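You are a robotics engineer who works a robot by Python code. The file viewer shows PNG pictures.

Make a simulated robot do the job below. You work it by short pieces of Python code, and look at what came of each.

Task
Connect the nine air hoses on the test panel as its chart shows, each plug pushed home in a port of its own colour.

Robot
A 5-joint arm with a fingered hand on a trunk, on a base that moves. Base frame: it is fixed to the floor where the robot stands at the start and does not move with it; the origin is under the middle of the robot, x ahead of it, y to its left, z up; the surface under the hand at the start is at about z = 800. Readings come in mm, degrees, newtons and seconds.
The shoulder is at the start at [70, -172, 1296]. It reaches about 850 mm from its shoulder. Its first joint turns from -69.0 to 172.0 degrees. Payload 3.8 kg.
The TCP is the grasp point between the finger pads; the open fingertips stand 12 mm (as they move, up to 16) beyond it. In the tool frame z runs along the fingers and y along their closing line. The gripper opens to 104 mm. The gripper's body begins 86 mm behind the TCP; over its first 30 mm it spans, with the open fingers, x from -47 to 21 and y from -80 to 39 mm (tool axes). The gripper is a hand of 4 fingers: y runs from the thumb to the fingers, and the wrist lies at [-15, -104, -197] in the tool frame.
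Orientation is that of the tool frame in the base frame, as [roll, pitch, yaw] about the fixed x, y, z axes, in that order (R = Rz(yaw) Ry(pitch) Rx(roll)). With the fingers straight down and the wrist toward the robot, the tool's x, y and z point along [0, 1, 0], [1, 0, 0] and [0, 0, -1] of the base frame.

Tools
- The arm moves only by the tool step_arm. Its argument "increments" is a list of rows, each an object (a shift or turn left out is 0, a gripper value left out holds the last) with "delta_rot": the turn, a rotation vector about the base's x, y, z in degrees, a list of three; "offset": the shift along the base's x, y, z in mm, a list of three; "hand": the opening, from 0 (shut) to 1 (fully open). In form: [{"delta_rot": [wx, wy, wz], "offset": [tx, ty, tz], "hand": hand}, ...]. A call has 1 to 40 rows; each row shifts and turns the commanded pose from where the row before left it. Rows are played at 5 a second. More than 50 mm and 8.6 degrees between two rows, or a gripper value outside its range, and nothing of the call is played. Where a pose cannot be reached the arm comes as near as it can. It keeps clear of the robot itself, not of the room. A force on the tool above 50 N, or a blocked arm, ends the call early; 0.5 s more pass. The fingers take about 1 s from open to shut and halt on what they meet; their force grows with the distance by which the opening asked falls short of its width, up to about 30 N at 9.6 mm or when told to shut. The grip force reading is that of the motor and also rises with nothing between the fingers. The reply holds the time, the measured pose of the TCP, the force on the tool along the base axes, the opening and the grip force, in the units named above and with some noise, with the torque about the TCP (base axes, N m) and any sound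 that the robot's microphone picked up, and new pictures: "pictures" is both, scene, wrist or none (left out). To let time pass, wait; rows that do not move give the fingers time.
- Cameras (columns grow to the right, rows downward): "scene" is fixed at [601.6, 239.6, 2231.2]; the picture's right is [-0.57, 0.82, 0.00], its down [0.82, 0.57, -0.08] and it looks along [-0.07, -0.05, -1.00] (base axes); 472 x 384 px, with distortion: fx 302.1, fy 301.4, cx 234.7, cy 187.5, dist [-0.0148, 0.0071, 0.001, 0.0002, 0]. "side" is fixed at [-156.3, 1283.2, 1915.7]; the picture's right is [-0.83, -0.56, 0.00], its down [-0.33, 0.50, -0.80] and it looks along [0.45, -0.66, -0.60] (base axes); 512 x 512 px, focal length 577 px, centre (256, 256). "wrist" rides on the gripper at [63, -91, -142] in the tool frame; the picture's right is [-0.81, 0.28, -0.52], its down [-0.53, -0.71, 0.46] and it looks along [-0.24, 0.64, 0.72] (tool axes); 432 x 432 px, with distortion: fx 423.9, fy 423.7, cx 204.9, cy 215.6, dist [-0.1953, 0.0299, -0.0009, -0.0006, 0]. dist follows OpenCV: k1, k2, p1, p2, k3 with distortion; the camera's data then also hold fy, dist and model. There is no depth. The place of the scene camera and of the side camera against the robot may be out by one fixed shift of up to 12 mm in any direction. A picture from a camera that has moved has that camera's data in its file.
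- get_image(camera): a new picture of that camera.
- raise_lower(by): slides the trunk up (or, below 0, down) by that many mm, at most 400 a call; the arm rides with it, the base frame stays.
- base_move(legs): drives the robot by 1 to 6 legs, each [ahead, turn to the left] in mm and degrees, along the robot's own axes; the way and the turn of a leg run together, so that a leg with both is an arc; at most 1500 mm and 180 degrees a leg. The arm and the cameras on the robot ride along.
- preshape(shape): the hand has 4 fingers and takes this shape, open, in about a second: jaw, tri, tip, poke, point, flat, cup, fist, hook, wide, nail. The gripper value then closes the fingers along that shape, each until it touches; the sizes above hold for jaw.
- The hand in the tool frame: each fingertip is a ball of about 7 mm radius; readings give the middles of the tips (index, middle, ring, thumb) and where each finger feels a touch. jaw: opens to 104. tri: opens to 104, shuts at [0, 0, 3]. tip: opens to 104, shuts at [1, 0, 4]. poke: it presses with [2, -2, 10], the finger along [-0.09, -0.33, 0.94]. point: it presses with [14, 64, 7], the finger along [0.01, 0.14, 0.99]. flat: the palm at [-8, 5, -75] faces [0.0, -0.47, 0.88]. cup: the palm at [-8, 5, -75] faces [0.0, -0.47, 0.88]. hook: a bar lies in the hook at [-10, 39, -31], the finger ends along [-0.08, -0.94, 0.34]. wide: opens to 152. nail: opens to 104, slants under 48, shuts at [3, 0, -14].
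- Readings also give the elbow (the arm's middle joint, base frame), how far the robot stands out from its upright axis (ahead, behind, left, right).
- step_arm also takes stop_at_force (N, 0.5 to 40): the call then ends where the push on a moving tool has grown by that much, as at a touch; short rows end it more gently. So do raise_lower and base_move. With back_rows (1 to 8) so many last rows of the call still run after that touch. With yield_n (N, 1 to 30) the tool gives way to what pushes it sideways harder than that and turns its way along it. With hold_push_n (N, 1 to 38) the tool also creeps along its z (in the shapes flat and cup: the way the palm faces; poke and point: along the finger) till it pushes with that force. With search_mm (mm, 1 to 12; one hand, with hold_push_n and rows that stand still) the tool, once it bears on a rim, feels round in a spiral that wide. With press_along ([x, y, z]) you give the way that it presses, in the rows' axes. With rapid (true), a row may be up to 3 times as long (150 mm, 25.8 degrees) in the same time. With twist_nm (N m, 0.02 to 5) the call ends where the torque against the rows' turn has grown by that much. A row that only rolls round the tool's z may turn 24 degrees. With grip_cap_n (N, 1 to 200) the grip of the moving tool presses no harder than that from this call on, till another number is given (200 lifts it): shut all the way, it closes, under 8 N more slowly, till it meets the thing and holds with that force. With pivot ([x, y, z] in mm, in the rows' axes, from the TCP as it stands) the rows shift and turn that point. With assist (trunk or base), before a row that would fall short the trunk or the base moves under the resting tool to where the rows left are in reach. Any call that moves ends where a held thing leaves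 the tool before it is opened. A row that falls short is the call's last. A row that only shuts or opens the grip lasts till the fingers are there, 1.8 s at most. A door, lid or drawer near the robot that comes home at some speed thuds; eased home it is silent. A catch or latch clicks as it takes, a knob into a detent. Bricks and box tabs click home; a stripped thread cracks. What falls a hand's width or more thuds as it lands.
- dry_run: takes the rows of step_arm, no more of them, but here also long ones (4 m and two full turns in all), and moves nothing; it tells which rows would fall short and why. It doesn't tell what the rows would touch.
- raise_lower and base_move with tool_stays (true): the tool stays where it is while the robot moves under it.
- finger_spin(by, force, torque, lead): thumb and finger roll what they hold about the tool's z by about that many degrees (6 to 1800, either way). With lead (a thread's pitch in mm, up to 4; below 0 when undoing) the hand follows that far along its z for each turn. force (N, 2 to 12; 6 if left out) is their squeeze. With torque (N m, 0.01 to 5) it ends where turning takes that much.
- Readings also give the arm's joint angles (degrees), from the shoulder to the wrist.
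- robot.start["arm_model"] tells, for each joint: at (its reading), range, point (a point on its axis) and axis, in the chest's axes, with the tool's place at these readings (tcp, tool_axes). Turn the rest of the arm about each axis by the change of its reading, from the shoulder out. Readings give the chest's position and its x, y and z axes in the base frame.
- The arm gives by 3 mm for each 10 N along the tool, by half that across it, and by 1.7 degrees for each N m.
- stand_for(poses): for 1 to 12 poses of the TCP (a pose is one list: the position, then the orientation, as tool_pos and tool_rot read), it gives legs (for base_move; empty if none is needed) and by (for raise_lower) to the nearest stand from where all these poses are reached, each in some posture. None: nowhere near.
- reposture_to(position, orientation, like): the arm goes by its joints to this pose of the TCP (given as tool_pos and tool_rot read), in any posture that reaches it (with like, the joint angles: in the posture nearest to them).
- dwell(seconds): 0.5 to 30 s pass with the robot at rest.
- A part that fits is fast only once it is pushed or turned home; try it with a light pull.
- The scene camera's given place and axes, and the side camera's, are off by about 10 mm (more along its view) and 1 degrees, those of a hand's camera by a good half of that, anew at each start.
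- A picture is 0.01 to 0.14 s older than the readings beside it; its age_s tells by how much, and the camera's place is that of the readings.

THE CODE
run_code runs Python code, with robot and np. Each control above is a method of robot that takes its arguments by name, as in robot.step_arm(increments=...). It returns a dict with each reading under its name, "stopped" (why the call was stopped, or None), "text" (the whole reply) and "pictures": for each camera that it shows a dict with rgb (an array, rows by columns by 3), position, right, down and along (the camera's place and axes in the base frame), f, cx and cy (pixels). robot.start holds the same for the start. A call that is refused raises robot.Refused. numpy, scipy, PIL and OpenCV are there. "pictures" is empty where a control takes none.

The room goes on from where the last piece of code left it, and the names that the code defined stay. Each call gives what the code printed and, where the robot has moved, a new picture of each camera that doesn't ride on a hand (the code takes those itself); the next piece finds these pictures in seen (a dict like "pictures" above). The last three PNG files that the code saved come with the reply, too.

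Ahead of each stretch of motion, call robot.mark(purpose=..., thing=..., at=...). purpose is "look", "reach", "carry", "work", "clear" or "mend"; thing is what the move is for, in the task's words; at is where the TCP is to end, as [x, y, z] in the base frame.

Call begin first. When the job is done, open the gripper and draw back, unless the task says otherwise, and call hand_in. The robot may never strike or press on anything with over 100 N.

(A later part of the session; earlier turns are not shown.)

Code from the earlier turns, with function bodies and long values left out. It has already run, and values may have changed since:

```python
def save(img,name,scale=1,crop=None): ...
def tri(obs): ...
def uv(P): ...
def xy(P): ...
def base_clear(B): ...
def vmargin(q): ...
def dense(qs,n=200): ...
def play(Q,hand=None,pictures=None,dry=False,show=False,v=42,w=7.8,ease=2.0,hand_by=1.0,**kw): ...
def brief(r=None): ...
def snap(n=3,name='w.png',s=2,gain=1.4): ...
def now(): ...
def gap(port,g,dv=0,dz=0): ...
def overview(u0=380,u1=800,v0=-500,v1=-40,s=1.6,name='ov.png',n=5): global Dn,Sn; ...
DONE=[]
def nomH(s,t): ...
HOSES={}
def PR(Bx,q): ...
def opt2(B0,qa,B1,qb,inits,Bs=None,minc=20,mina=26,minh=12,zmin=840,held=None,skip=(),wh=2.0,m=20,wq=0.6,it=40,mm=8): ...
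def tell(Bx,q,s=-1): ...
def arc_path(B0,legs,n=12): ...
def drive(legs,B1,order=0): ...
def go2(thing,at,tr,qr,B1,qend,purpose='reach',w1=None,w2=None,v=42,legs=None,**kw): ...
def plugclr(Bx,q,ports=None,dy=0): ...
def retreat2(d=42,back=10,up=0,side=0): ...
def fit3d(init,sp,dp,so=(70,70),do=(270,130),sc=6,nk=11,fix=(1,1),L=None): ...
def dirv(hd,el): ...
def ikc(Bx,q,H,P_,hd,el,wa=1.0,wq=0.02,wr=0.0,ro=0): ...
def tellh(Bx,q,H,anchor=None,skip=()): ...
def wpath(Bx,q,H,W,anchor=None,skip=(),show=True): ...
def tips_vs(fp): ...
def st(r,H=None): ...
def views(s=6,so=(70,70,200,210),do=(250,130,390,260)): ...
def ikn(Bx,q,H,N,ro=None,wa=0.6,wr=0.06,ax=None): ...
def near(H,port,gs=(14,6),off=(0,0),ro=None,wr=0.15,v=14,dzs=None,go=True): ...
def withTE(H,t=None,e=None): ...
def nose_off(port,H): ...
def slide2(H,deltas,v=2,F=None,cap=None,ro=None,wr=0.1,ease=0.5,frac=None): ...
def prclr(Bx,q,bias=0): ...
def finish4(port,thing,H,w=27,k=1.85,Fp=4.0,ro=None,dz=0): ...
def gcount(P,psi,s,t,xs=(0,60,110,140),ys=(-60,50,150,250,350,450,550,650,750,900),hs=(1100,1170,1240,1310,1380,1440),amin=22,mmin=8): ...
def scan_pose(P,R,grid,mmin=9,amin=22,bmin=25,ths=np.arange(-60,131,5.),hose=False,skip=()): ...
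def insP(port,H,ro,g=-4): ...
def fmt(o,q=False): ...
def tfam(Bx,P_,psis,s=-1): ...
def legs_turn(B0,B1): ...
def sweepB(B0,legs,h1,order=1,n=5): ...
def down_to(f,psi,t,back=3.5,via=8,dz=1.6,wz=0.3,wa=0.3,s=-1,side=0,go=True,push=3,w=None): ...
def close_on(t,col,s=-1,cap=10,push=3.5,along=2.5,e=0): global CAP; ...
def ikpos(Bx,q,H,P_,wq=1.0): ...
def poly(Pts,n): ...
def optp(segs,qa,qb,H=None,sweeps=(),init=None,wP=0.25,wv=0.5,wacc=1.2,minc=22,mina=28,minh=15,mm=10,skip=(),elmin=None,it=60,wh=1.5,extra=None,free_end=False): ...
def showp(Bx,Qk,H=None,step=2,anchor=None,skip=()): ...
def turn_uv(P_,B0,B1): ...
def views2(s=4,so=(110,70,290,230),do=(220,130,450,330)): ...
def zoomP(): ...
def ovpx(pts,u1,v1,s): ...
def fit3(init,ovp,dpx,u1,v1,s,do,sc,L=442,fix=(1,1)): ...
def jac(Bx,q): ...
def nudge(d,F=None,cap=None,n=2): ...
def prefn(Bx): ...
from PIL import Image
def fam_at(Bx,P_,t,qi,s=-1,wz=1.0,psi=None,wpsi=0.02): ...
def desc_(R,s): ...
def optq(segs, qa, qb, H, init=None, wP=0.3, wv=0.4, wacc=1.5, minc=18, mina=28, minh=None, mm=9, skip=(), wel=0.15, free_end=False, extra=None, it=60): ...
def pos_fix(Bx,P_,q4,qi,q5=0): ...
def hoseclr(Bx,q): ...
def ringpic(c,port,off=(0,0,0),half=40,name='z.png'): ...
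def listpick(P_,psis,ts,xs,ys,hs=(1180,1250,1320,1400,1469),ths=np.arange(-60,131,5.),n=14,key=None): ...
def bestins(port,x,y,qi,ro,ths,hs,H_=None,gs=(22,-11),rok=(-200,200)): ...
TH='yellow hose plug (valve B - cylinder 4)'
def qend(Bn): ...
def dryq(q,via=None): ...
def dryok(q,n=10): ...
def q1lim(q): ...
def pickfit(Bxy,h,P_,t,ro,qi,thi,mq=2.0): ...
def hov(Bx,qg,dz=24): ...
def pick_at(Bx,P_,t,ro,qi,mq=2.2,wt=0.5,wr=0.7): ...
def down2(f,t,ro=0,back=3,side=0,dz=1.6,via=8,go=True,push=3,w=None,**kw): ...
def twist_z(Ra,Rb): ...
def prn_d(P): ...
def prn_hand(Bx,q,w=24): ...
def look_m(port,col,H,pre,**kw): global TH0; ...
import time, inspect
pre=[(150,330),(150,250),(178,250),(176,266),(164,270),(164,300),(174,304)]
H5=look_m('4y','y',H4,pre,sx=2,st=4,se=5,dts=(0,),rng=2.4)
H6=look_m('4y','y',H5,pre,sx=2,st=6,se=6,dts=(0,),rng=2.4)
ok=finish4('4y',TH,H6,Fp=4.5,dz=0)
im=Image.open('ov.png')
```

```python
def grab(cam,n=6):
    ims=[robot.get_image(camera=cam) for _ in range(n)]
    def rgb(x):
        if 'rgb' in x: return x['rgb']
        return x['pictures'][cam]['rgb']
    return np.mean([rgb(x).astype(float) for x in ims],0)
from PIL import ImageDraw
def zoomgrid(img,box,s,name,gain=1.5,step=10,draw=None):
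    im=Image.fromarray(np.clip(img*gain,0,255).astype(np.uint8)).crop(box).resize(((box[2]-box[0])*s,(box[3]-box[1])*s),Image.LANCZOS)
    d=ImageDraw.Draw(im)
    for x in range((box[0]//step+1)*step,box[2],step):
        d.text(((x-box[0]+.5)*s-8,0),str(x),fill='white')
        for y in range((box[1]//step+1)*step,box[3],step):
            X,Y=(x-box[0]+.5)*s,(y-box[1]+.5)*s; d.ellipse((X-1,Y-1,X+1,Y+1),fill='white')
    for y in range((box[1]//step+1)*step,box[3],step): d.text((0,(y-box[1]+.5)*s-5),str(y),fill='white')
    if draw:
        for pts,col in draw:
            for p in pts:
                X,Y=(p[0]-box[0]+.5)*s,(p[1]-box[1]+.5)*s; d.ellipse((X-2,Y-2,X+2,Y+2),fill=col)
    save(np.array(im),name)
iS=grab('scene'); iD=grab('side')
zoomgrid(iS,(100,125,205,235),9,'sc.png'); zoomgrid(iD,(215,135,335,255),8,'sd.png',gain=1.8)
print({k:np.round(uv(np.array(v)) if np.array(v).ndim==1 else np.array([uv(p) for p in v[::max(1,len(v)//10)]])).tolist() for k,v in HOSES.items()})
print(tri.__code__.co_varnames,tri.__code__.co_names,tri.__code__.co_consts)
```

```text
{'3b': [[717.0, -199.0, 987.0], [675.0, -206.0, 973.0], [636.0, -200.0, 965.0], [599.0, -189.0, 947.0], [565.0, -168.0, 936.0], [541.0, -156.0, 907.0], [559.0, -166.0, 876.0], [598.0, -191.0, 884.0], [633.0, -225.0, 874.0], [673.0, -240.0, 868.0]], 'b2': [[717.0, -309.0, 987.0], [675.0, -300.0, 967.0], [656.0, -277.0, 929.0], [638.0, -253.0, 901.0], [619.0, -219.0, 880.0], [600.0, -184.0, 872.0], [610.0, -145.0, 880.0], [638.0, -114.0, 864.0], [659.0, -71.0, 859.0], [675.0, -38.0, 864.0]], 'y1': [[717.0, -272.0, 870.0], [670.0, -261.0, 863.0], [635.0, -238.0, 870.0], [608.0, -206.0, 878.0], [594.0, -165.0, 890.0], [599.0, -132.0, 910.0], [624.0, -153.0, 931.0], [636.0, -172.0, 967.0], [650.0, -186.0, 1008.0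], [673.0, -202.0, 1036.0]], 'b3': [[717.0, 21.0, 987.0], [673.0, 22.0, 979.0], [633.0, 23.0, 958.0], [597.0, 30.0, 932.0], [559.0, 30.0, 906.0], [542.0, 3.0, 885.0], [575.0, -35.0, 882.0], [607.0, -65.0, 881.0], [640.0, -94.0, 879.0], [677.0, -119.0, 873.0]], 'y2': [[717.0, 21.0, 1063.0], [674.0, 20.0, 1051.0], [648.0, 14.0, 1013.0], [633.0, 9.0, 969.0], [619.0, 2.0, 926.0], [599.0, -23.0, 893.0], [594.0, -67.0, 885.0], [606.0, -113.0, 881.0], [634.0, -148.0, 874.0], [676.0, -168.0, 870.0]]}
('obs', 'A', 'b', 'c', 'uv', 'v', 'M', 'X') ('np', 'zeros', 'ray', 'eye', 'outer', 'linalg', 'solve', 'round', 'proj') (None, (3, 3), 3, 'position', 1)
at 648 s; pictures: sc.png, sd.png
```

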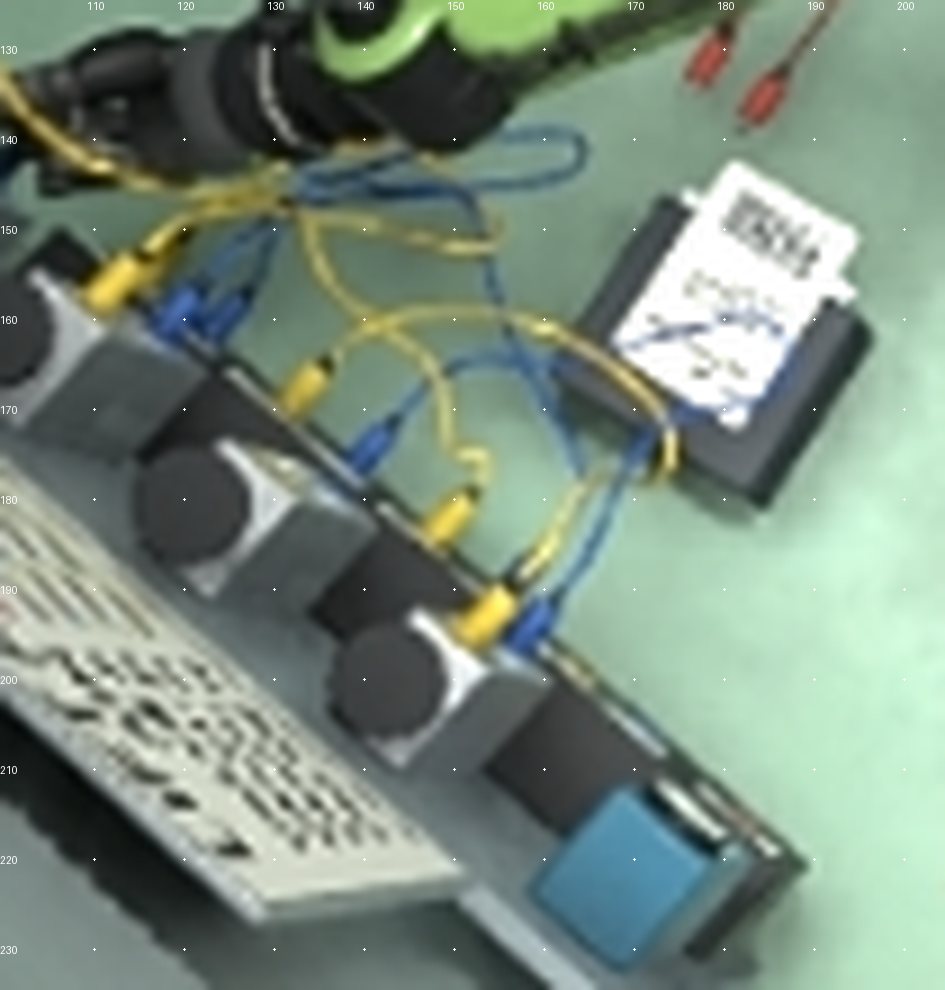

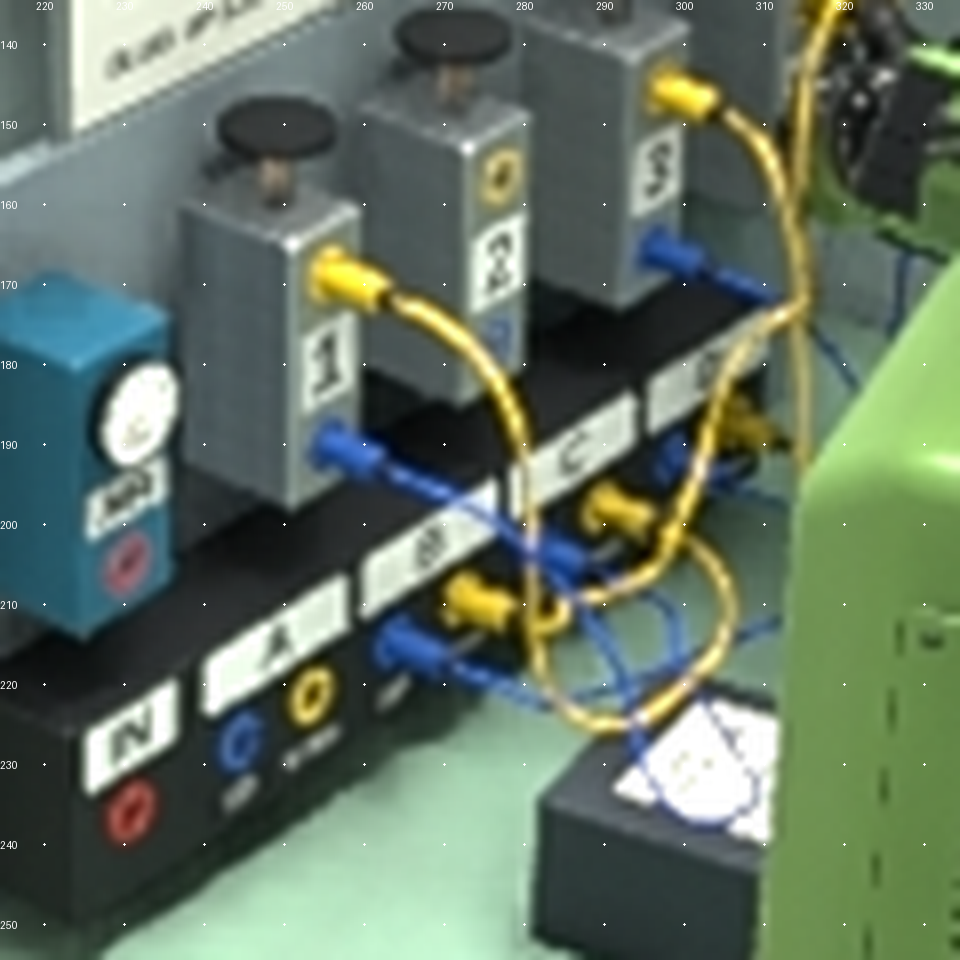

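```python
t0=time.time()
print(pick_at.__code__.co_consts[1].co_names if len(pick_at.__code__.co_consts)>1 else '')
o=listpick((393,784),(24,31,38,45),(50,),(40,80,110,142),(300,414,520),hs=(1250,1320,1400,1469),ths=np.arange(40,111,5.),n=40)
print(time.time()-t0)
for x,y in ((142,414),(120,414),(100,414),(80,414),(60,414),(100,265)):
    print(x,y,[int(base_clear(np.array([[x,y,th,1400.]]))[0]) for th in range(0,131,10)])
```

```text
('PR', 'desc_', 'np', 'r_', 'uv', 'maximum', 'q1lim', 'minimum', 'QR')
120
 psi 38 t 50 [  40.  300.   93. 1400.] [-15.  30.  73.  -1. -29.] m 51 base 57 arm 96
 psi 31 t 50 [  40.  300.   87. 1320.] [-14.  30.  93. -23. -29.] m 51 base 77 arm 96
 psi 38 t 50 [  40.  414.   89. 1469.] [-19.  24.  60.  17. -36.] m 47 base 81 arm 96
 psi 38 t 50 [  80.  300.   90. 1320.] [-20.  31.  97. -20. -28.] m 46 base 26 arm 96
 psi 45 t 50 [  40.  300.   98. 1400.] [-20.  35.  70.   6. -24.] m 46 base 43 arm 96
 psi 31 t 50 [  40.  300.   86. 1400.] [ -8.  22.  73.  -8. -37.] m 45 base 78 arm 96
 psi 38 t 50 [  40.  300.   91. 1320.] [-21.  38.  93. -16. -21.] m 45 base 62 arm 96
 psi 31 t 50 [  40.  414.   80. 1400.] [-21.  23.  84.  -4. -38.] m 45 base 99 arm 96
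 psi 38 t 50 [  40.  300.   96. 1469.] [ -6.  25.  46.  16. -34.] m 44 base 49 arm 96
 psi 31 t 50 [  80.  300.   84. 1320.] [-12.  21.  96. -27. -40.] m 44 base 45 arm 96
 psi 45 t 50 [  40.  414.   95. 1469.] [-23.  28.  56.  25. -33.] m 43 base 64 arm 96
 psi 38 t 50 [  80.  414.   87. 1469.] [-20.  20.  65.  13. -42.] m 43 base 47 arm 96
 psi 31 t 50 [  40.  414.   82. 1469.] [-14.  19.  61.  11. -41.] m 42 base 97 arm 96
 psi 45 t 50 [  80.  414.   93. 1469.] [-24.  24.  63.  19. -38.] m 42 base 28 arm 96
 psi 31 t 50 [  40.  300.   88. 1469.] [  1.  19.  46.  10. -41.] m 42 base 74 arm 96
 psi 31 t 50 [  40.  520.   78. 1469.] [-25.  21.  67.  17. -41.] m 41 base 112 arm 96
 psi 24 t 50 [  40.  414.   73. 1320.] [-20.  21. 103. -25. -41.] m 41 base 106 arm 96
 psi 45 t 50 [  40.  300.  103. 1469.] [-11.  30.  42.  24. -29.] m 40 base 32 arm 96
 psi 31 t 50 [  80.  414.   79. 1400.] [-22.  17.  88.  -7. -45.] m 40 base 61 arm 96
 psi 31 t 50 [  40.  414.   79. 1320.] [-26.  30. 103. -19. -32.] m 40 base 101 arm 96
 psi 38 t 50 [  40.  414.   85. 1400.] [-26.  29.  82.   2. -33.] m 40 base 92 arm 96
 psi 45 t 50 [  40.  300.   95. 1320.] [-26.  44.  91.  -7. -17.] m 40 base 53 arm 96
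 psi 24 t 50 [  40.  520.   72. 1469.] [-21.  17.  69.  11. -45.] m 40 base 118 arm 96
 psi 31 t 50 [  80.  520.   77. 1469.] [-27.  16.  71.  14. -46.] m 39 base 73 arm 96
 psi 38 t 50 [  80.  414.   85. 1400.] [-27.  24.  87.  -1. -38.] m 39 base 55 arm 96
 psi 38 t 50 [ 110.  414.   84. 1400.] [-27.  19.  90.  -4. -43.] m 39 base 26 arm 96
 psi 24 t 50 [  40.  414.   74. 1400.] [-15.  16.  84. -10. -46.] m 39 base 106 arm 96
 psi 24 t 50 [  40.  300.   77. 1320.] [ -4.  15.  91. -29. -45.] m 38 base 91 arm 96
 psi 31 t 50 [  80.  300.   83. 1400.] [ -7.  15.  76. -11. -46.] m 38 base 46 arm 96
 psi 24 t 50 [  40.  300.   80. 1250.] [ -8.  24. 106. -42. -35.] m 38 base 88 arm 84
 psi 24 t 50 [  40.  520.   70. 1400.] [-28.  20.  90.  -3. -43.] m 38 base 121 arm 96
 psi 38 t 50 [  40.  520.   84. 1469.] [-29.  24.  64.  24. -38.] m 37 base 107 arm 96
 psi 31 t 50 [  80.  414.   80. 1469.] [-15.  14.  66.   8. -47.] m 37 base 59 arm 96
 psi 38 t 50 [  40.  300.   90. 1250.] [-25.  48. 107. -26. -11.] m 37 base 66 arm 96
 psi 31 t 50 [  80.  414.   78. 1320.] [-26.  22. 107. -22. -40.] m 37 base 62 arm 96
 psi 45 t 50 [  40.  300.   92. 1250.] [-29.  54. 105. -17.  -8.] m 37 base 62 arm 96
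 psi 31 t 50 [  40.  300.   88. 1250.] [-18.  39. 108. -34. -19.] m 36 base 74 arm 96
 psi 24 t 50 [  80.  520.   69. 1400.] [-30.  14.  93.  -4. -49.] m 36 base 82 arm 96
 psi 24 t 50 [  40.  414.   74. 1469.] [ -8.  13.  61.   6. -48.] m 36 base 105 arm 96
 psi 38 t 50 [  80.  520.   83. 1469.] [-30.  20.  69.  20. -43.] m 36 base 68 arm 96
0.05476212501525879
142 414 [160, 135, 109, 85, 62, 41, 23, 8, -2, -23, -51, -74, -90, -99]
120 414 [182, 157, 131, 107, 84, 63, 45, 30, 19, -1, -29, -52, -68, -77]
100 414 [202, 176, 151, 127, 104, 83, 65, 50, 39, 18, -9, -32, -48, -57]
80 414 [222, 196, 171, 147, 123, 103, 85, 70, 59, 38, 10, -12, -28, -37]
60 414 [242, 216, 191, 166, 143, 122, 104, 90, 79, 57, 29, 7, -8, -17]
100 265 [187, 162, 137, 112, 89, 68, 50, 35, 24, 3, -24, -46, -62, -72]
at 648 s; pictures: none, as the robot has not moved
```

```python
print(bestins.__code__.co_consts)
Hn=nomH(-1,52); print(Hn)
t0=time.time()
for x,y in ((142,414),(142,520),(96,265),(150,600)):
    for port,qi,ro in (('Ay',[-10,40,80,-10,-100.],-70),):
        o=bestins(port,x,y,np.array(qi),ro,np.arange(-20,70,6.),(1180,1250,1320,1400,1469),H_=Hn)
        print(port,x,y)
        for e in o[:6]: print('   ',e)
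print(time.time()-t0)
```

```text
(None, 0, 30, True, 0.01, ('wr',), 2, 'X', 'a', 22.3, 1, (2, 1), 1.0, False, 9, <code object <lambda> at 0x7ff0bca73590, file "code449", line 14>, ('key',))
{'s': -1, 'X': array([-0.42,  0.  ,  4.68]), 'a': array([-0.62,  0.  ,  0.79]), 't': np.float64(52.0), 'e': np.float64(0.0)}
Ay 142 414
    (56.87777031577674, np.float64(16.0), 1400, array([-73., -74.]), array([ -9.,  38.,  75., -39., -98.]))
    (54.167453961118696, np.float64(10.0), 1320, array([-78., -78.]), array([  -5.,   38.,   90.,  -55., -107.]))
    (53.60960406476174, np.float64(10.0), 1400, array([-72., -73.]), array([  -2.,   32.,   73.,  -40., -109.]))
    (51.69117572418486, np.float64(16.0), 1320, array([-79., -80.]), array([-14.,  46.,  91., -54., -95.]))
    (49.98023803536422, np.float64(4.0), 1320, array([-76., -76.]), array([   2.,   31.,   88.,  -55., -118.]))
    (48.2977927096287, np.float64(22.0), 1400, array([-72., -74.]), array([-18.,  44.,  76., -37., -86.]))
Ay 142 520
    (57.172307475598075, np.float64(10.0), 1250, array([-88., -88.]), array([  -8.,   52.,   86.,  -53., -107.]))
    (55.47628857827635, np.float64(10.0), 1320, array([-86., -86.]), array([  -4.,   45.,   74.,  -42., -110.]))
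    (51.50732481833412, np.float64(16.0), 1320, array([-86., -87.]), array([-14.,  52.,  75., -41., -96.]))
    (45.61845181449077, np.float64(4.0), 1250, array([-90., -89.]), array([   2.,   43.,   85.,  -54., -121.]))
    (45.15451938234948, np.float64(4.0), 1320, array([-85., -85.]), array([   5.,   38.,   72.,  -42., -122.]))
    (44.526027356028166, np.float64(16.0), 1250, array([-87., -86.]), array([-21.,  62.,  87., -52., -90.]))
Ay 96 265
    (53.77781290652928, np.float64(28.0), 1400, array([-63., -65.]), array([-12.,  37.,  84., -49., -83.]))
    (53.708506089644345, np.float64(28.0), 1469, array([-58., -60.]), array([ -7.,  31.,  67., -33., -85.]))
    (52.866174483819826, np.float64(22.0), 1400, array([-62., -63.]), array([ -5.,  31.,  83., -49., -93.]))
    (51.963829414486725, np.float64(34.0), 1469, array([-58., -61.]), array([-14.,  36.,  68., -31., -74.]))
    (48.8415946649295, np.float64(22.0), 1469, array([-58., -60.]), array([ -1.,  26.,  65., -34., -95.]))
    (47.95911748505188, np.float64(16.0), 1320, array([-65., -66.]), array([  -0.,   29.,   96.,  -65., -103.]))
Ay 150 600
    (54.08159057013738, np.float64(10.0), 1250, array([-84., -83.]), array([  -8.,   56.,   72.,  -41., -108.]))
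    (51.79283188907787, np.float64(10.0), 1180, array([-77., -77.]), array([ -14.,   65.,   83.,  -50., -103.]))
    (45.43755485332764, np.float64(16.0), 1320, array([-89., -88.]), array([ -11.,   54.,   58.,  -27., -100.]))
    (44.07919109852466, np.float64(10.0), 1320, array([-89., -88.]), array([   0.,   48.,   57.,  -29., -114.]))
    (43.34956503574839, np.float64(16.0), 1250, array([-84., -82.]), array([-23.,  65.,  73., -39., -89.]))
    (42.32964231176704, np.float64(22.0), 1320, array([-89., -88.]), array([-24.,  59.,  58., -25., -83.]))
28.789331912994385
at 648 s; pictures: none, as the robot has not moved
```

```python
B,q0,pin,R,bias=now()
print(type(HOSES['y2']),np.array(HOSES['y2']).shape)
from scipy.interpolate import splprep,splev
def mkhose(pts,n=44):
    P=np.array([xy(np.array(p,float)) for p in pts]); tck,u=splprep(P.T,s=0,k=2); return np.array(splev(np.linspace(0,1,n),tck)).T
HOSES['y3']=mkhose([(717,-72,870),(685,-75,866),(668,-105,880),(660,-150,920),(660,-185,975),(672,-235,1020),(675,-280,1060),(690,-305,1068),(717,-309,1063)])
Ht=nomH(-1,52)
def insinfo(port,Bx,qi,ro,H_=Ht,gs=(22,-10)):
    q=np.array(qi,float); 
    for g in gs:
        q=ikn(Bx,q,H_,gap(port,g),ro=ro,wr=0.01)
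        print('  ',port,np.round(Bx),tellh(Bx,q,H_),'m %.0f'%vmargin(q) if np.ndim(vmargin(q))==0 else vmargin(q))
for port in ('2b','2y'):
  for x,y in ((142,414),):
    for qi,ro in (([-10,50,70,-10,-100.],-70),([-42,85,50,55,0.],-15)):
        o=bestins(port,x,y,np.array(qi),ro,np.arange(-20,70,8.),(1250,1320,1400,1469),H_=Ht)
        print(port,x,y,ro)
        for e in o[:4]: 
            insinfo(port,np.array([x,y,e[1],e[2]]),e[4],e[3][0],gs=(-10,))
```

```text
<class 'numpy.ndarray'> (100, 3)
2b 142 414 -70
Traceback (most recent call last):
  File "code518", line 19, in <module>
    insinfo(port,np.array([x,y,e[1],e[2]]),e[4],e[3][0],gs=(-10,))
    ~~~~~~~^^^^^^^^^^^^^^^^^^^^^^^^^^^^^^^^^^^^^^^^^^^^^^^^^^^^^^^
  File "code518", line 12, in insinfo
    print('  ',port,np.round(Bx),tellh(Bx,q,H_),'m %.0f'%vmargin(q) if np.ndim(vmargin(q))==0 else vmargin(q))
                                                                               ~~~~~~~^^^
numpy.exceptions.AxisError: axis 1 is out of bounds for array of dimension 1
at 648 s; pictures: none, as the robot has not moved
```

```python
HOSES['y3']=mkhose([(717,-72,870),(685,-75,866),(668,-105,880),(660,-150,920),(660,-185,975),(672,-235,1020),(675,-280,1060),(690,-305,1068),(717,-309,1063)],100)
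def insinfo(port,Bx,qi,ro,H_=Ht,gs=(22,-10)):
    q=np.array(qi,float); 
    for g in gs:
        q=ikn(Bx,q,H_,gap(port,g),ro=ro,wr=0.01)
        print('  ',port,np.round(Bx),tellh(Bx,q,H_),'m %.0f'%vmargin(q[None])[0],hoseclr(Bx,q),plugclr(Bx,q))
for port in ('2b','2y'):
  for x,y in ((142,414),(96,265)):
    for qi,ro in (([-10,50,70,-10,-100.],-70),([-42,85,50,55,0.],-15)):
        o=bestins(port,x,y,np.array(qi),ro,np.arange(-20,70,8.),(1320,1400,1469),H_=Ht)
        print(port,x,y,ro)
        for e in o[:3]: 
            insinfo(port,np.array([x,y,e[1],e[2]]),e[4],e[3][0],gs=(-10,))
```

```text
2b 142 414 -70
   2b [ 142.  414.   12. 1469.] [731. -89. 987.] hd -0 el 0 roll -85 q [   2.   43.   59.  -33. -113.] [-10, 113, -7] {'cyl2_hand': 27} m 57 {'b3': (9, 1, [673.0, 22.0, 979.0]), 'y2': (-7, 3, [658.0, 18.0, 1033.0])} {'face': 6.4}
   2b [ 142.  414.   12. 1400.] [731. -89. 987.] hd 0 el 0 roll -90 q [  -4.   49.   75.  -45. -109.] [-10, 112, -15] {'cyl2_hand': 27} m 62 {'b3': (5, 1, [673.0, 22.0, 979.0]), 'y2': (-14, 3, [656.0, 17.0, 1029.0])} {'face': 6.4}
   2b [ 142.  414.    4. 1400.] [731. -89. 987.] hd -0 el 0 roll -88 q [   9.   39.   72.  -46. -125.] [-10, 113, -12] {'cyl2_hand': 27} m 47 {'b3': (6, 1, [673.0, 22.0, 979.0]), 'y2': (-11, 3, [658.0, 18.0, 1033.0])} {'face': 6.4}
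2b 142 414 -15
   2b [ 142.  414.   12. 1469.] [731. -89. 987.] hd -0 el 0 roll -85 q [   2.   43.   59.  -33. -113.] [-10, 113, -7] {'cyl2_hand': 27} m 57 {'b3': (9, 1, [673.0, 22.0, 979.0]), 'y2': (-7, 3, [658.0, 18.0, 1033.0])} {'face': 6.4}
   2b [ 142.  414.   12. 1400.] [731. -89. 987.] hd 0 el 0 roll -90 q [  -4.   49.   75.  -45. -109.] [-10, 112, -15] {'cyl2_hand': 27} m 62 {'b3': (5, 1, [673.0, 22.0, 979.0]), 'y2': (-14, 3, [656.0, 17.0, 1029.0])} {'face': 6.4}
   2b [ 142.  414.    4. 1400.] [731. -89. 987.] hd -0 el 0 roll -88 q [   9.   39.   72.  -46. -125.] [-10, 113, -12] {'cyl2_hand': 27} m 47 {'b3': (6, 1, [673.0, 22.0, 979.0]), 'y2': (-11, 3, [658.0, 18.0, 1033.0])} {'face': 6.4}
2b 96 265 -70
   2b [  96.  265.   20. 1469.] [731. -89. 987.] hd -0 el 0 roll -76 q [  -3.   40.   76.  -49. -100.] [-10, 116, 6] {'cyl2_hand': 28} m 63 {'b3': (10, 5, [680.0, 22.0, 982.0]), 'y2': (7, 3, [664.0, 19.0, 1040.0])} {'face': 6.4}
   2b [  96.  265.   12. 1469.] [731. -89. 987.] hd -0 el 0 roll -73 q [   7.   32.   73.  -49. -113.] [-10, 117, 7] {'cyl2_hand': 28} m 55 {'b3': (10, 5, [680.0, 22.0, 982.0]), 'y2': (8, 1, [650.0, 15.0, 1017.0])} {'1b': 29.3, 'face': 6.4}
   2b [  96.  265.   12. 1400.] [731. -89. 987.] hd 0 el 0 roll -78 q [   6.   36.   86.  -61. -113.] [-10, 115, 4] {'cyl2_hand': 28} m 54 {'b3': (10, 5, [680.0, 22.0, 982.0]), 'y2': (4, 3, [664.0, 19.0, 1040.0])} {'face': 6.4}
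2b 96 265 -15
   2b [  96.  265.   20. 1469.] [731. -89. 987.] hd -0 el 0 roll -76 q [  -3.   40.   76.  -49. -100.] [-10, 116, 6] {'cyl2_hand': 28} m 63 {'b3': (10, 5, [680.0, 22.0, 982.0]), 'y2': (7, 3, [664.0, 19.0, 1040.0])} {'face': 6.4}
   2b [  96.  265.   20. 1320.] [731. -89. 987.] hd -0 el 0 roll 11 q [-28.  77.  60.  51.  12.] [-10, 113, 28] {'cyl2_hand': 17} m 38 {} {'face': 6.4}
   2b [  96.  265.   28. 1400.] [731. -89. 987.] hd -0 el 0 roll 4 q [-31.  69.  50.  51.   2.] [-10, 115, 40] {'cyl2_hand': 17} m 35 {} {'face': 6.4}
2y 142 414 -70
   2y [ 142.  414.   12. 1469.] [ 731.  -89. 1063.] hd 0 el 0 roll -89 q [  -5.   50.   76.  -46. -109.] [-10, 125, 4] {'cyl2_hand': 26} m 61 {'y2': (5, 1, [674.0, 20.0, 1051.0])} {'face': 6.4}
   2y [ 142.  414.    4. 1469.] [ 731.  -89. 1063.] hd -0 el 0 roll -88 q [   8.   40.   73.  -47. -125.] [-10, 126, 6] {'cyl2_hand': 27} m 47 {'y2': (7, 1, [678.0, 20.0, 1053.0])} {'face': 6.4}
   2y [ 142.  414.    4. 1400.] [ 731.  -89. 1063.] hd 0 el 0 roll -86 q [   7.   45.   85.  -57. -125.] [-10, 124, 3] {'cyl2_hand': 26} m 47 {'y2': (3, 1, [674.0, 20.0, 1051.0])} {'face': 6.4}
2y 142 414 -15
   2y [ 142.  414.   12. 1469.] [ 731.  -89. 1063.] hd 0 el 0 roll -89 q [  -5.   50.   76.  -46. -109.] [-10, 125, 4] {'cyl2_hand': 26} m 61 {'y2': (5, 1, [674.0, 20.0, 1051.0])} {'face': 6.4}
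   2y [ 142.  414.    4. 1469.] [ 731.  -89. 1063.] hd -0 el 0 roll -88 q [   8.   40.   73.  -47. -125.] [-10, 126, 6] {'cyl2_hand': 27} m 47 {'y2': (7, 1, [678.0, 20.0, 1053.0])} {'face': 6.4}
   2y [ 142.  414.    4. 1400.] [ 731.  -89. 1063.] hd 0 el 0 roll -86 q [   7.   45.   85.  -57. -125.] [-10, 124, 3] {'cyl2_hand': 26} m 47 {'y2': (3, 1, [674.0, 20.0, 1051.0])} {'face': 6.4}
2y 96 265 -70
   2y [  96.  265.   12. 1469.] [ 731.  -89. 1063.] hd -0 el 0 roll -78 q [   6.   36.   87.  -63. -114.] [-10, 133, 8] {'cyl2_hand': 28} m 52 {'y2': (8, 5, [681.0, 21.0, 1056.0])} {'face': 6.4}
   2y [  96.  265.    4. 1469.] [ 731.  -89. 1063.] hd -0 el 0 roll -74 q [  15.   26.   84.  -62. -125.] [-10, 136, 9] {'cyl2_hand': 28} m 47 {'y2': (9, 5, [681.0, 21.0, 1056.0])} {'1y': 29.5, 'face': 6.4}
   2y [  96.  265.    4. 1400.] [ 731.  -89. 1063.] hd 0 el 0 roll -77 q [  17.   28.   93.  -74. -127.] [-10, 134, 8] {'cyl2_hand': 28} m 41 {'y2': (8, 5, [681.0, 21.0, 1056.0])} {'face': 6.4}
2y 96 265 -15
   2y [  96.  265.   20. 1400.] [ 731.  -89. 1063.] hd -0 el 0 roll 9 q [-29.  78.  61.  49.  11.] [-10, 129, 59] {'cyl2_hand': 27, 'cap2_hand': 26} m 37 {} {'face': 6.4}
   2y [  96.  265.   12. 1320.] [ 731.  -89. 1063.] hd -0 el 0 roll -0 q [-30.  95.  77.  35.  17.] [-10, 135, 69] {'cyl2_hand': 26, 'cap2_hand': 26} m 36 {} {'face': 6.4}
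   2y [  96.  265.   28. 1469.] [ 731.  -89. 1063.] hd -0 el 0 roll 7 q [-30.  68.  47.  55.   3.] [-10, 130, 62] {'cyl2_hand': 27, 'cap2_hand': 26} m 36 {} {'face': 6.4}
at 648 s; pictures: none, as the robot has not moved
```

```python
import dis,io
def pseudo(f):
    out=[];line=None;cur=[]
    for i in dis.get_instructions(f):
        ln=i.positions.lineno
        if ln!=line and cur: out.append(' '.join(cur)); cur=[]
        line=ln
        if i.opname in('RESUME','PUSH_NULL','COPY_FREE_VARS','MAKE_CELL','POP_TOP','TO_BOOL','NOT_TAKEN','NOP'): continue
        if i.opname.startswith('LOAD'): cur.append(i.argrepr.replace(' + NULL|self','').replace(' + NULL','')[:22] or str(i.argval))
        elif i.opname.startswith('STORE_FAST') or i.opname.startswith('STORE_DEREF'): cur.append('=>'+i.argrepr)
        elif i.opname.startswith('CALL'): cur.append('()%s'%i.arg)
        elif i.opname in('BINARY_OP','COMPARE_OP'): cur.append(i.argrepr)
        else: cur.append(i.opname.lower().replace('binary_','').replace('pop_jump_','j')[:12])
    out.append(' '.join(cur)); print('--',f.__name__); print('\n'.join(out))
for f in (go2,drive,retreat2,opt2,sweepB): pseudo(f)
```

```text
-- go2
robot mark purpose, thing np round at 0 ()2 get_iter x swap build_list swap get_iter for_iter =>x float x ()1 list_append jump_backwar end_for swap =>x ('purpose', 'thing', ' ()3 getq last ()1 =>q0
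qr jif_none join dense q0 build_list list qr ()1 + 20 ()2 tr 'Q1' subscr ()2 jump_forward tr 'Q1' subscr =>Q
tr 'move' subscr jif_true
safe_play Q build_tuple v, w2 jif_not_none None jump_forward w2 104 / 200 ('v', 'hand', 'grip_ca build_const_ kw dict_merge ()1 brief ()0 return_const
safe_play Q, v w1 jif_not_none None jump_forward w1 104 / 200 ('v', 'hand', 'grip_ca ()4
legs jif_none drive legs, B1 tr 'order' subscr ()3 jump_forward
move_stand B1, tr 'order' subscr ()2
qend getB last ()1 ()1 =>qe safe_play blend_end tr 'Q2' subscr getq last ()1 qe ()3 build_tuple v, w2 jif_not_none None jump_forward w2 104 / ('v', 'hand') build_const_ kw dict_merge ()1 brief ()0 return_const
swap
swap =>x reraise
-- drive
legs build_tuple <code object dr at 0x7 make_functio set_function =>dr
B1 build_tuple <code object hh at 0x7 make_functio set_function =>hh
order 0 bool(==) jif_false dr, hh build_tuple jump_forward hh, dr build_tuple get_iter for_iter =>f
f ()0
last 'stopped' subscr jif_true jump_backwar print 'STOPPED' last 'text' subscr ()2 RuntimeError 'drive stopped' ()1 raise_vararg
end_for
print 'landed' getB last ()1 round 1 ()1 'wanted' np round B1 1 ()2 ()4 return_const
-- retreat2
now ()0 unpack_seque =>B, q0 =>pin, R0 =>bias, q0 build_list =>out
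(0.35, 0.7, 1) get_iter for_iter =>f, out append ikp B, out -1 subscr pin, R0 None None build_slice 2 build_tuple subscr d * f * - xy back unary_negati f * side, f * f * up, f * f * build_list ()1 + ()3 ()1 jump_backwar end_for
out 1 None slice return_value
-- opt2
np array B0 float ()2 =>B0 np array B1 float ()2 =>B1 np abs B1 B0 - ()1 max ()0 0.4 > copy jif_true Bs None is_op =>move
B0 B1 Bs build_tuple <code object sweep at  make_functio set_function =>sweep
B0 qa build_tuple B1 qb build_tuple build_tuple get_iter Bx q v swap build_list swap get_iter for_iter unpack_seque =>Bx =>q fields Bx None subscr q None subscr skip held ()4 None 3 slice get_iter v swap build_list swap get_iter for_iter =>v float v 0 subscr ()1 list_append jump_backwar end_for swap =>v float PR Bx q ()2 0 subscr 2 subscr ()1 float vmargin q None subscr ()1 0 subscr ()1 build_list + list_append jump_backwar end_for swap =>v =>q =>Bx =>ends
B0 B1 m move qa qb build_tuple <code object build at  make_functio set_function =>build
build ends held m mina minc minh mm move skip wh wq zmin build_tuple <code object RES at 0x make_functio set_function =>RES
None =>best
inits get_iter extended_arg for_iter =>init
move jif_false Bs jif_not_none abs B1 2 subscr B0 2 subscr - ()1 0.4 bool(>) jif_false abs B1 3 subscr B0 3 subscr - ()1 2 bool(>) jif_false (0, 1) jump_forward (0,) get_iter extended_arg for_iter =>order
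move jif_false sweep order ()1 jump_forward None =>SW init get_iter v swap build_list swap get_iter for_iter =>v np array v float ()2 list_append jump_backwar end_for =>vs =>v
move jif_false
len vs ()1 3 bool(<) jif_false vs -1 subscr jump_forward vs 1 subscr =>qm len vs ()1 1 bool(>) jif_false vs 0 subscr jump_forward qa qm + 2 / =>v1 len vs ()1 2 bool(>) jif_false vs 2 subscr jump_forward qm qb + 2 / =>v2
v1 qa qm + 2 / - 4 * 3 / =>k1 v2 qm qb + 2 / - 4 * 3 / =>k2
np r_ qa qm qa - 3 / + k1 + qa qm qa - 2 * 3 / + k1 + qm qm qb qm - 3 / + k2 + qm qb qm - 2 * 3 / + k2 + build_tuple subscr =>x jump_forward
vs 0 subscr qa qb + 2 / - 4 * 3 / =>k1 np r_ qa qb qa - 3 / + k1 + qa qb qa - 2 * 3 / + k1 + build_tuple subscr =>x
1.0 =>lam RES x None subscr SW ()2 0 subscr =>r0 r0 r0 @ =>c0
range it ()1 get_iter extended_arg for_iter =>k
0.4 =>h RES np vstack x np eye len x ()1 ()1 h * + x np eye len x ()1 ()1 h * - build_list ()1 SW ()2 =>Rr Rr None len x ()1 slice Rr len x ()1 None slice - 2 h * / T =>J J T J @ =>Hs J T r0 @ =>g
lam np array build_list (0.03, 0.2, 1, 5, 30,  list_extend ()1 * =>lams np array lams get_iter l swap build_list swap get_iter for_iter =>l x np linalg solve Hs np eye len x ()1 ()1 l * + g ()2 - list_append jump_backwar end_for swap =>l ()1 =>Xs RES Xs SW ()2 =>Rr Rr 2 ** sum 1 ()1 =>cs cs argmin ()0 =>i
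cs i subscr c0 0.002 c0 * - bool(>) jif_false
cs i subscr c0 bool(<) jif_false Xs i subscr Rr i subscr cs i subscr =>c0 =>r0 =>x
jump_forward
Xs i subscr Rr i subscr cs i subscr lams i subscr build_tuple unpack_seque =>x =>r0 =>c0 =>lam extended_arg jump_backwar
end_for
best jif_none c0 best 0 subscr bool(<) jif_true extended_arg jump_backwar c0 x order SW build_tuple =>best extended_arg jump_backwar
end_for extended_arg jump_backwar
end_for
best unpack_seque =>c0 =>x =>order =>SW dict move order c0 ('move', 'order', 'cos ()3 =>tr
move jif_false
bez3 qa x 0 5 slice x 5 10 slice x 10 15 slice 100 ()5 tr 'Q1' store_subscr bez3 x 10 15 slice x 15 20 slice x 20 25 slice qb 100 ()5 tr 'Q2' store_subscr fields SW np tile x 10 15 slice len SW ()1 1 build_tuple ()2 skip held ()4 =>F
print 'cost %.0f order %d mi c0 order build_tuple % x 10 15 slice round 0 ()1 'sweep hand %.0f arm % tuple <code object <genexpr> make_functio F None 3 slice get_iter ()0 ()1 % ()3
tr return_value
bez3 qa x 0 5 slice x 5 10 slice qb 160 ()5 tr 'Q1' store_subscr print 'cost %.0f' c0 % ()1
tr return_value
swap
swap =>v reraise
swap
swap =>v =>q =>Bx reraise
swap
swap =>v reraise
swap
swap =>l reraise
-- sweepB
order 1 bool(==) jif_false np vstack np linspace B0 np r_ B0 None 3 slice h1 build_tuple subscr 3 ()3 arc_path np r_ B0 None 3 slice h1 build_tuple subscr legs, n ()3 build_list ()1 return_value
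arc_path B0, legs n ()3 =>Pp np vstack Pp np linspace Pp -1 subscr np r_ Pp -1 subscr None 3 slice h1 build_tuple subscr 3 ()3 build_list ()1 return_value
at 648 s; pictures: none, as the robot has not moved
```

```python
pseudo(pick_at); pseudo(pick_at.__code__.co_consts[1] if False else hov)
B,q0,pin,R,bias=now()
legs=[[-95,70]]
B1=arc_path(B,legs)[-1]; print(B1, base_clear(arc_path(B,legs)).round())
PY4=np.array([393,784,808.5])
qg=fam_at(B1,PY4,50,np.array([-18,20,92,-15,-42.]),psi=34)
print(tell(B1,qg))
qh=hov(B1,qg,26); print(tell(B1,qh))
qr=retreat2(d=62,back=14,up=0)
for q in qr: print(tell(B,q),hoseclr(B,q))
```

```text
-- pick_at
Bx P_ mq ro t wr wt build_tuple <code object res_ at 0 make_functio set_function =>res_
least_squares res_, qi ()2 x return_value
-- hov
PR Bx qg ()2 0 subscr =>p0
Bx dz p0 qg build_tuple <code object res_ at 0 make_functio set_function =>res_
least_squares res_ qg ()2 x return_value
[  79.39  350.98   80.78 1354.6 ] [134. 130. 125. 121. 117. 112. 108. 104. 100.  95.  91.  87.  83.  79.  76.  72.  68.  65.  62.  59.  56.  53.]
[393. 784. 809.] q [-17.  18.  95. -20. -43.] hd/t/roll [30.9 50.  -0. ] {'table_hand': 15} [0, 100, 85]
[393. 784. 834.] q [-19.  20.  99. -19. -43.] hd/t/roll [33.4 53.   1. ] {'table_hand': 40} [26, 116, 85]
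[ 705. -294. 1059.] q [  -7.   66.   50.  -20. -108.] hd/t/roll [  8.4  38.5 -73.6] {'cyl3_hand': 50, 'cyl4_hand': 49} [28, 147, -5] {'y1': (4, 1, [660.0, -195.0, 1024.0]), 'y3': (-5, 5, [670.0, -222.0, 1009.0])}
[ 683. -281. 1053.] q [-20.  72.  60. -26. -94.] hd/t/roll [ -0.3  46.2 -74.9] {} [51, 162, -5] {'y1': (9, 5, [651.0, -187.0, 1011.0]), 'y3': (-5, 15, [672.0, -237.0, 1022.0])}
[ 665. -271. 1048.] q [-30.  76.  67. -33. -84.] hd/t/roll [ -8.7  52.9 -75.1] {} [71, 173, 3] {'y3': (6, 15, [671.0, -228.0, 1014.0])}
at 648 s; pictures: none, as the robot has not moved
```

```python
qr=retreat2(d=58,back=52,up=0,side=-10)
for q in qr: print(tell(B,q),hoseclr(B,q))
pe=PR(B,qr[-1])[0]
robot.mark(purpose='clear',thing=TH,at=[float(round(x)) for x in pe])
r=play(dense([q0]+list(qr)),v=14,stop_at_force=6)
brief(r)
views(s=8,do=(270,100,370,200),so=(80,100,180,200))
c=snap()
```

```text
[ 693. -296. 1059.] q [ -12.   69.   53.  -22. -102.] hd/t/roll [  4.7  41.5 -74. ] {'cyl4_hand': 59} [41, 157, -8] {'y3': (-7, 14, [672.0, -251.0, 1036.0])}
[ 659. -288. 1054.] q [-31.  77.  65. -31. -83.] hd/t/roll [ -9.1  52.1 -74.4] {} [75, 176, 8] {}
[ 630. -283. 1049.] q [-43.  82.  71. -40. -70.] hd/t/roll [-17.2  56.2 -72.7] {} [104, 185, 32] {}
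t 653.1 tcp uv [ 627.1 -279.3 1048.8] B [ 141.4  415.2   10.8 1354.7] q [-44.4  83.   71.6 -40.1 -68.5] F uv [ 0.9 -0.2 -0.5] w 29.9 gf 0.1 bias [ 0.4  0.4 -1.1] [ 0.1  0.  -0. ] stopped None
at 653 s; pictures: scene, side, sd.png, sc.png, w.png
```

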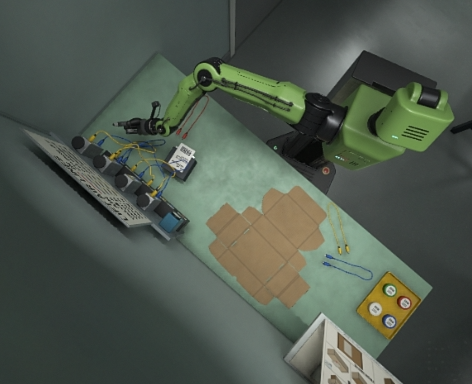

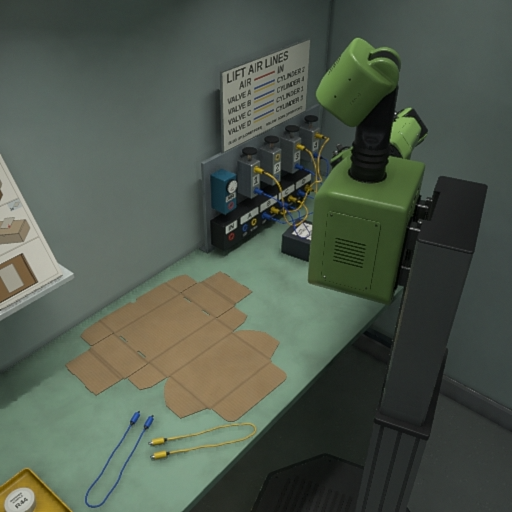

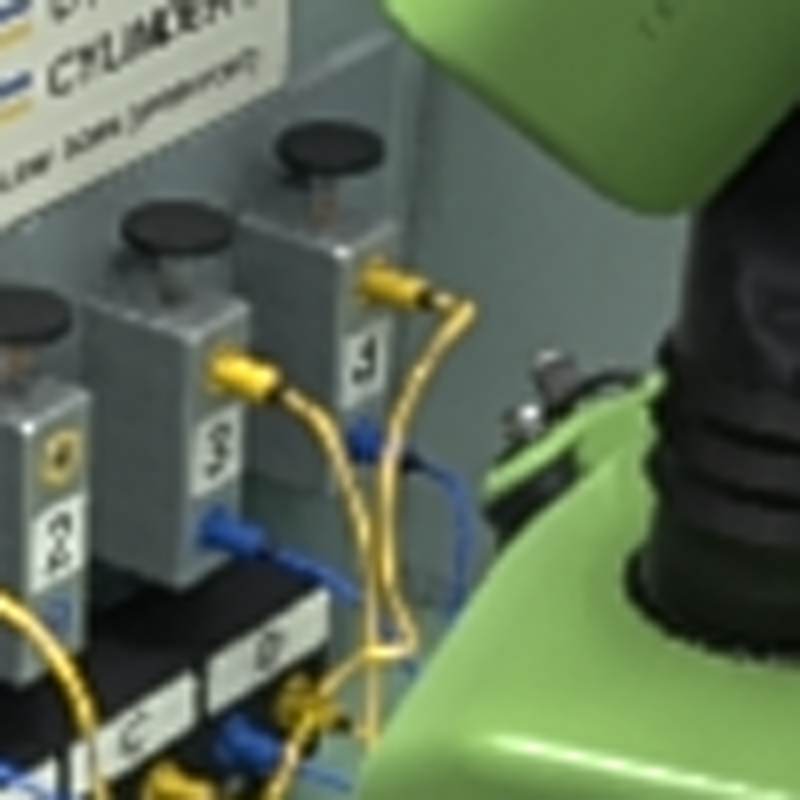

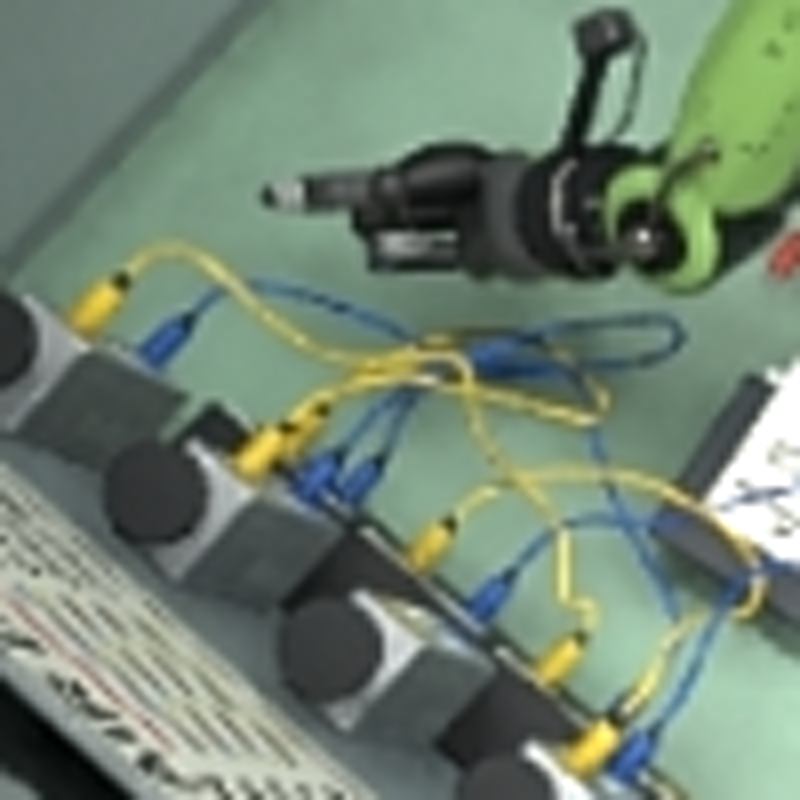

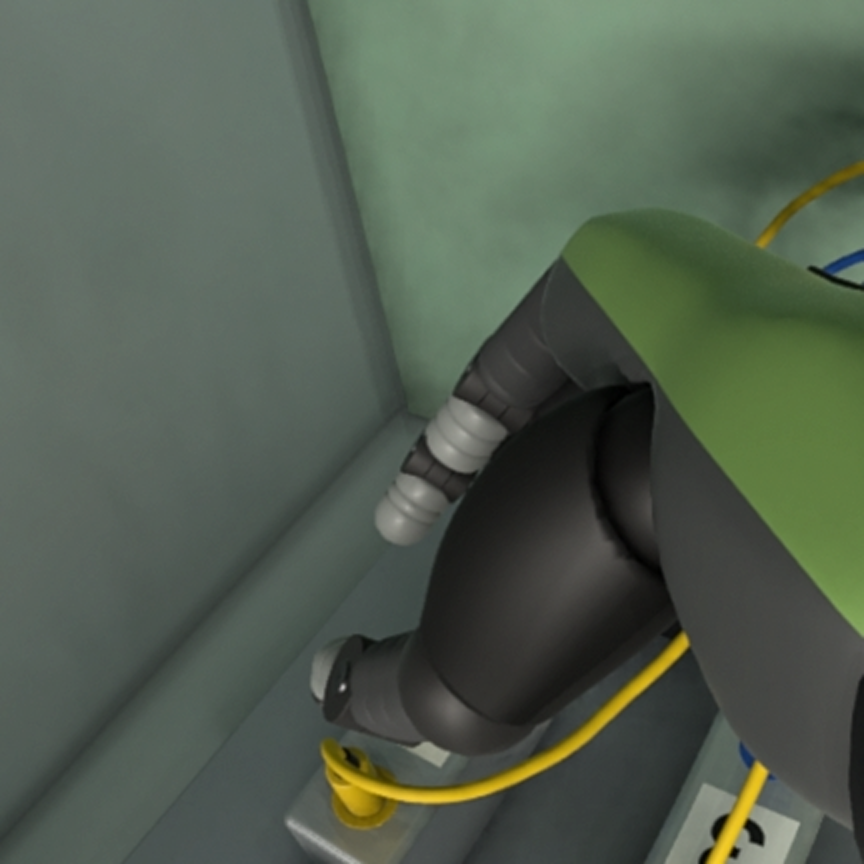

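```python
B,q0,pin,R,bias=now()
B1=arc_path(B,legs)[-1]
qg=fam_at(B1,PY4,50,np.array([-18,20,92,-15,-42.]),psi=34); qh=hov(B1,qg,26)
SW=arc_path(B,legs,5)
tr=opt2(B,q0,B1,qh,[([-50,70,105,-55,-45],[-32,38,112,-40,-42],[-25,28,106,-28,-42])],Bs=SW,minh=28,minc=50,zmin=900)
for q in tr['Q1'][::10]: print(tell(B,q),prn_hand(B,q))
print(tell(B,tr['Q1'][-1]),dryok(tr['Q1'][-1]))
for q in tr['Q2'][::20]: print(tell(B1,q))
```

```text
cost 4109 order 0 mid q [-47.  73. 124. -63. -53.] sweep hand 63 arm 226 hoses 27
[ 629. -282. 1051.] q [-44.  83.  72. -40. -68.] hd/t/roll [-17.5  56.5 -72.3] {} [105, 186, 33] [(162, 5), (167, 5), (166, 5)]
[ 619. -254. 1040.] q [-46.  83.  79. -48. -66.] hd/t/roll [-19.8  57.4 -71.9] {} [117, 175, 30] [(135, 5), (139, 5), (138, 5)]
[ 610. -223. 1031.] q [-48.  83.  85. -55. -64.] hd/t/roll [-20.2  57.  -72.7] {} [110, 168, 27] [(111, 5), (113, 5), (113, 5)]
[ 602. -191. 1023.] q [-49.  83.  92. -60. -62.] hd/t/roll [-19.6  56.1 -74.8] {} [92, 164, 35] [(94, 5), (93, 5), (94, 5)]
[ 594. -158. 1015.] q [-50.  83.  98. -64. -59.] hd/t/roll [-18.3  54.8 -77.9] {} [85, 165, 39] [(87, 5), (84, 5), (86, 5)]
[ 587. -125. 1007.] q [-50.  83. 104. -66. -57.] hd/t/roll [-16.6  53.5 -81.9] {} [81, 172, 57] [(83, 17), (79, 11), (81, 11)]
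[579. -93. 998.] q [-50.  82. 109. -68. -55.] hd/t/roll [-14.6  52.1 -86.7] {} [77, 180, 57] [(79, 11), (73, 11), (75, 11)]
[572. -60. 990.] q [-49.  80. 114. -68. -53.] hd/t/roll [-12.6  51.  -88.1] {} [71, 192, 43] [(73, 11), (67, 11), (69, 11)]
[565. -27. 981.] q [-49.  78. 118. -67. -52.] hd/t/roll [-10.5  50.1 -82.4] {} [66, 204, 37] [(68, 11), (66, 11), (64, 11)]
[558.   6. 972.] q [-48.  76. 122. -66. -52.] hd/t/roll [ -8.4  49.5 -76.5] {} [63, 217, 34] [(68, 12), (72, 12), (68, 12)]
[552.  36. 964.] q [-47.  73. 124. -63. -53.] hd/t/roll [ -6.7  49.5 -71.1] {} [63, 226, 27] (True, 'every row is in reach\nfingertips at the last pose, as now bent (base frame): [[555.0, -12.0, 943.0], [525.0, 21.0, 979.0], [531.0, 37.0, 988.0], [552.0, -26.0, 984.0]]')
[567. 648. 964.] q [-47.  73. 124. -63. -53.] hd/t/roll [ 63.3  49.5 -71.1] {} [132, 241, 85]
[533. 676. 936.] q [-39.  60. 121. -53. -51.] hd/t/roll [ 49.6  58.8 -52.5] {} [113, 240, 85]
[498. 705. 910.] q [-33.  49. 118. -44. -48.] hd/t/roll [ 43.7  59.5 -35.8] {} [91, 214, 85]
[463. 731. 883.] q [-28.  38. 112. -36. -46.] hd/t/roll [ 39.5  57.8 -21.2] {} [69, 183, 85]
[428. 757. 857.] q [-23.  29. 106. -27. -44.] hd/t/roll [36.  55.3 -8.9] {'table_hand': 57} [46, 149, 85]
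at 653 s; pictures: scene, side
```

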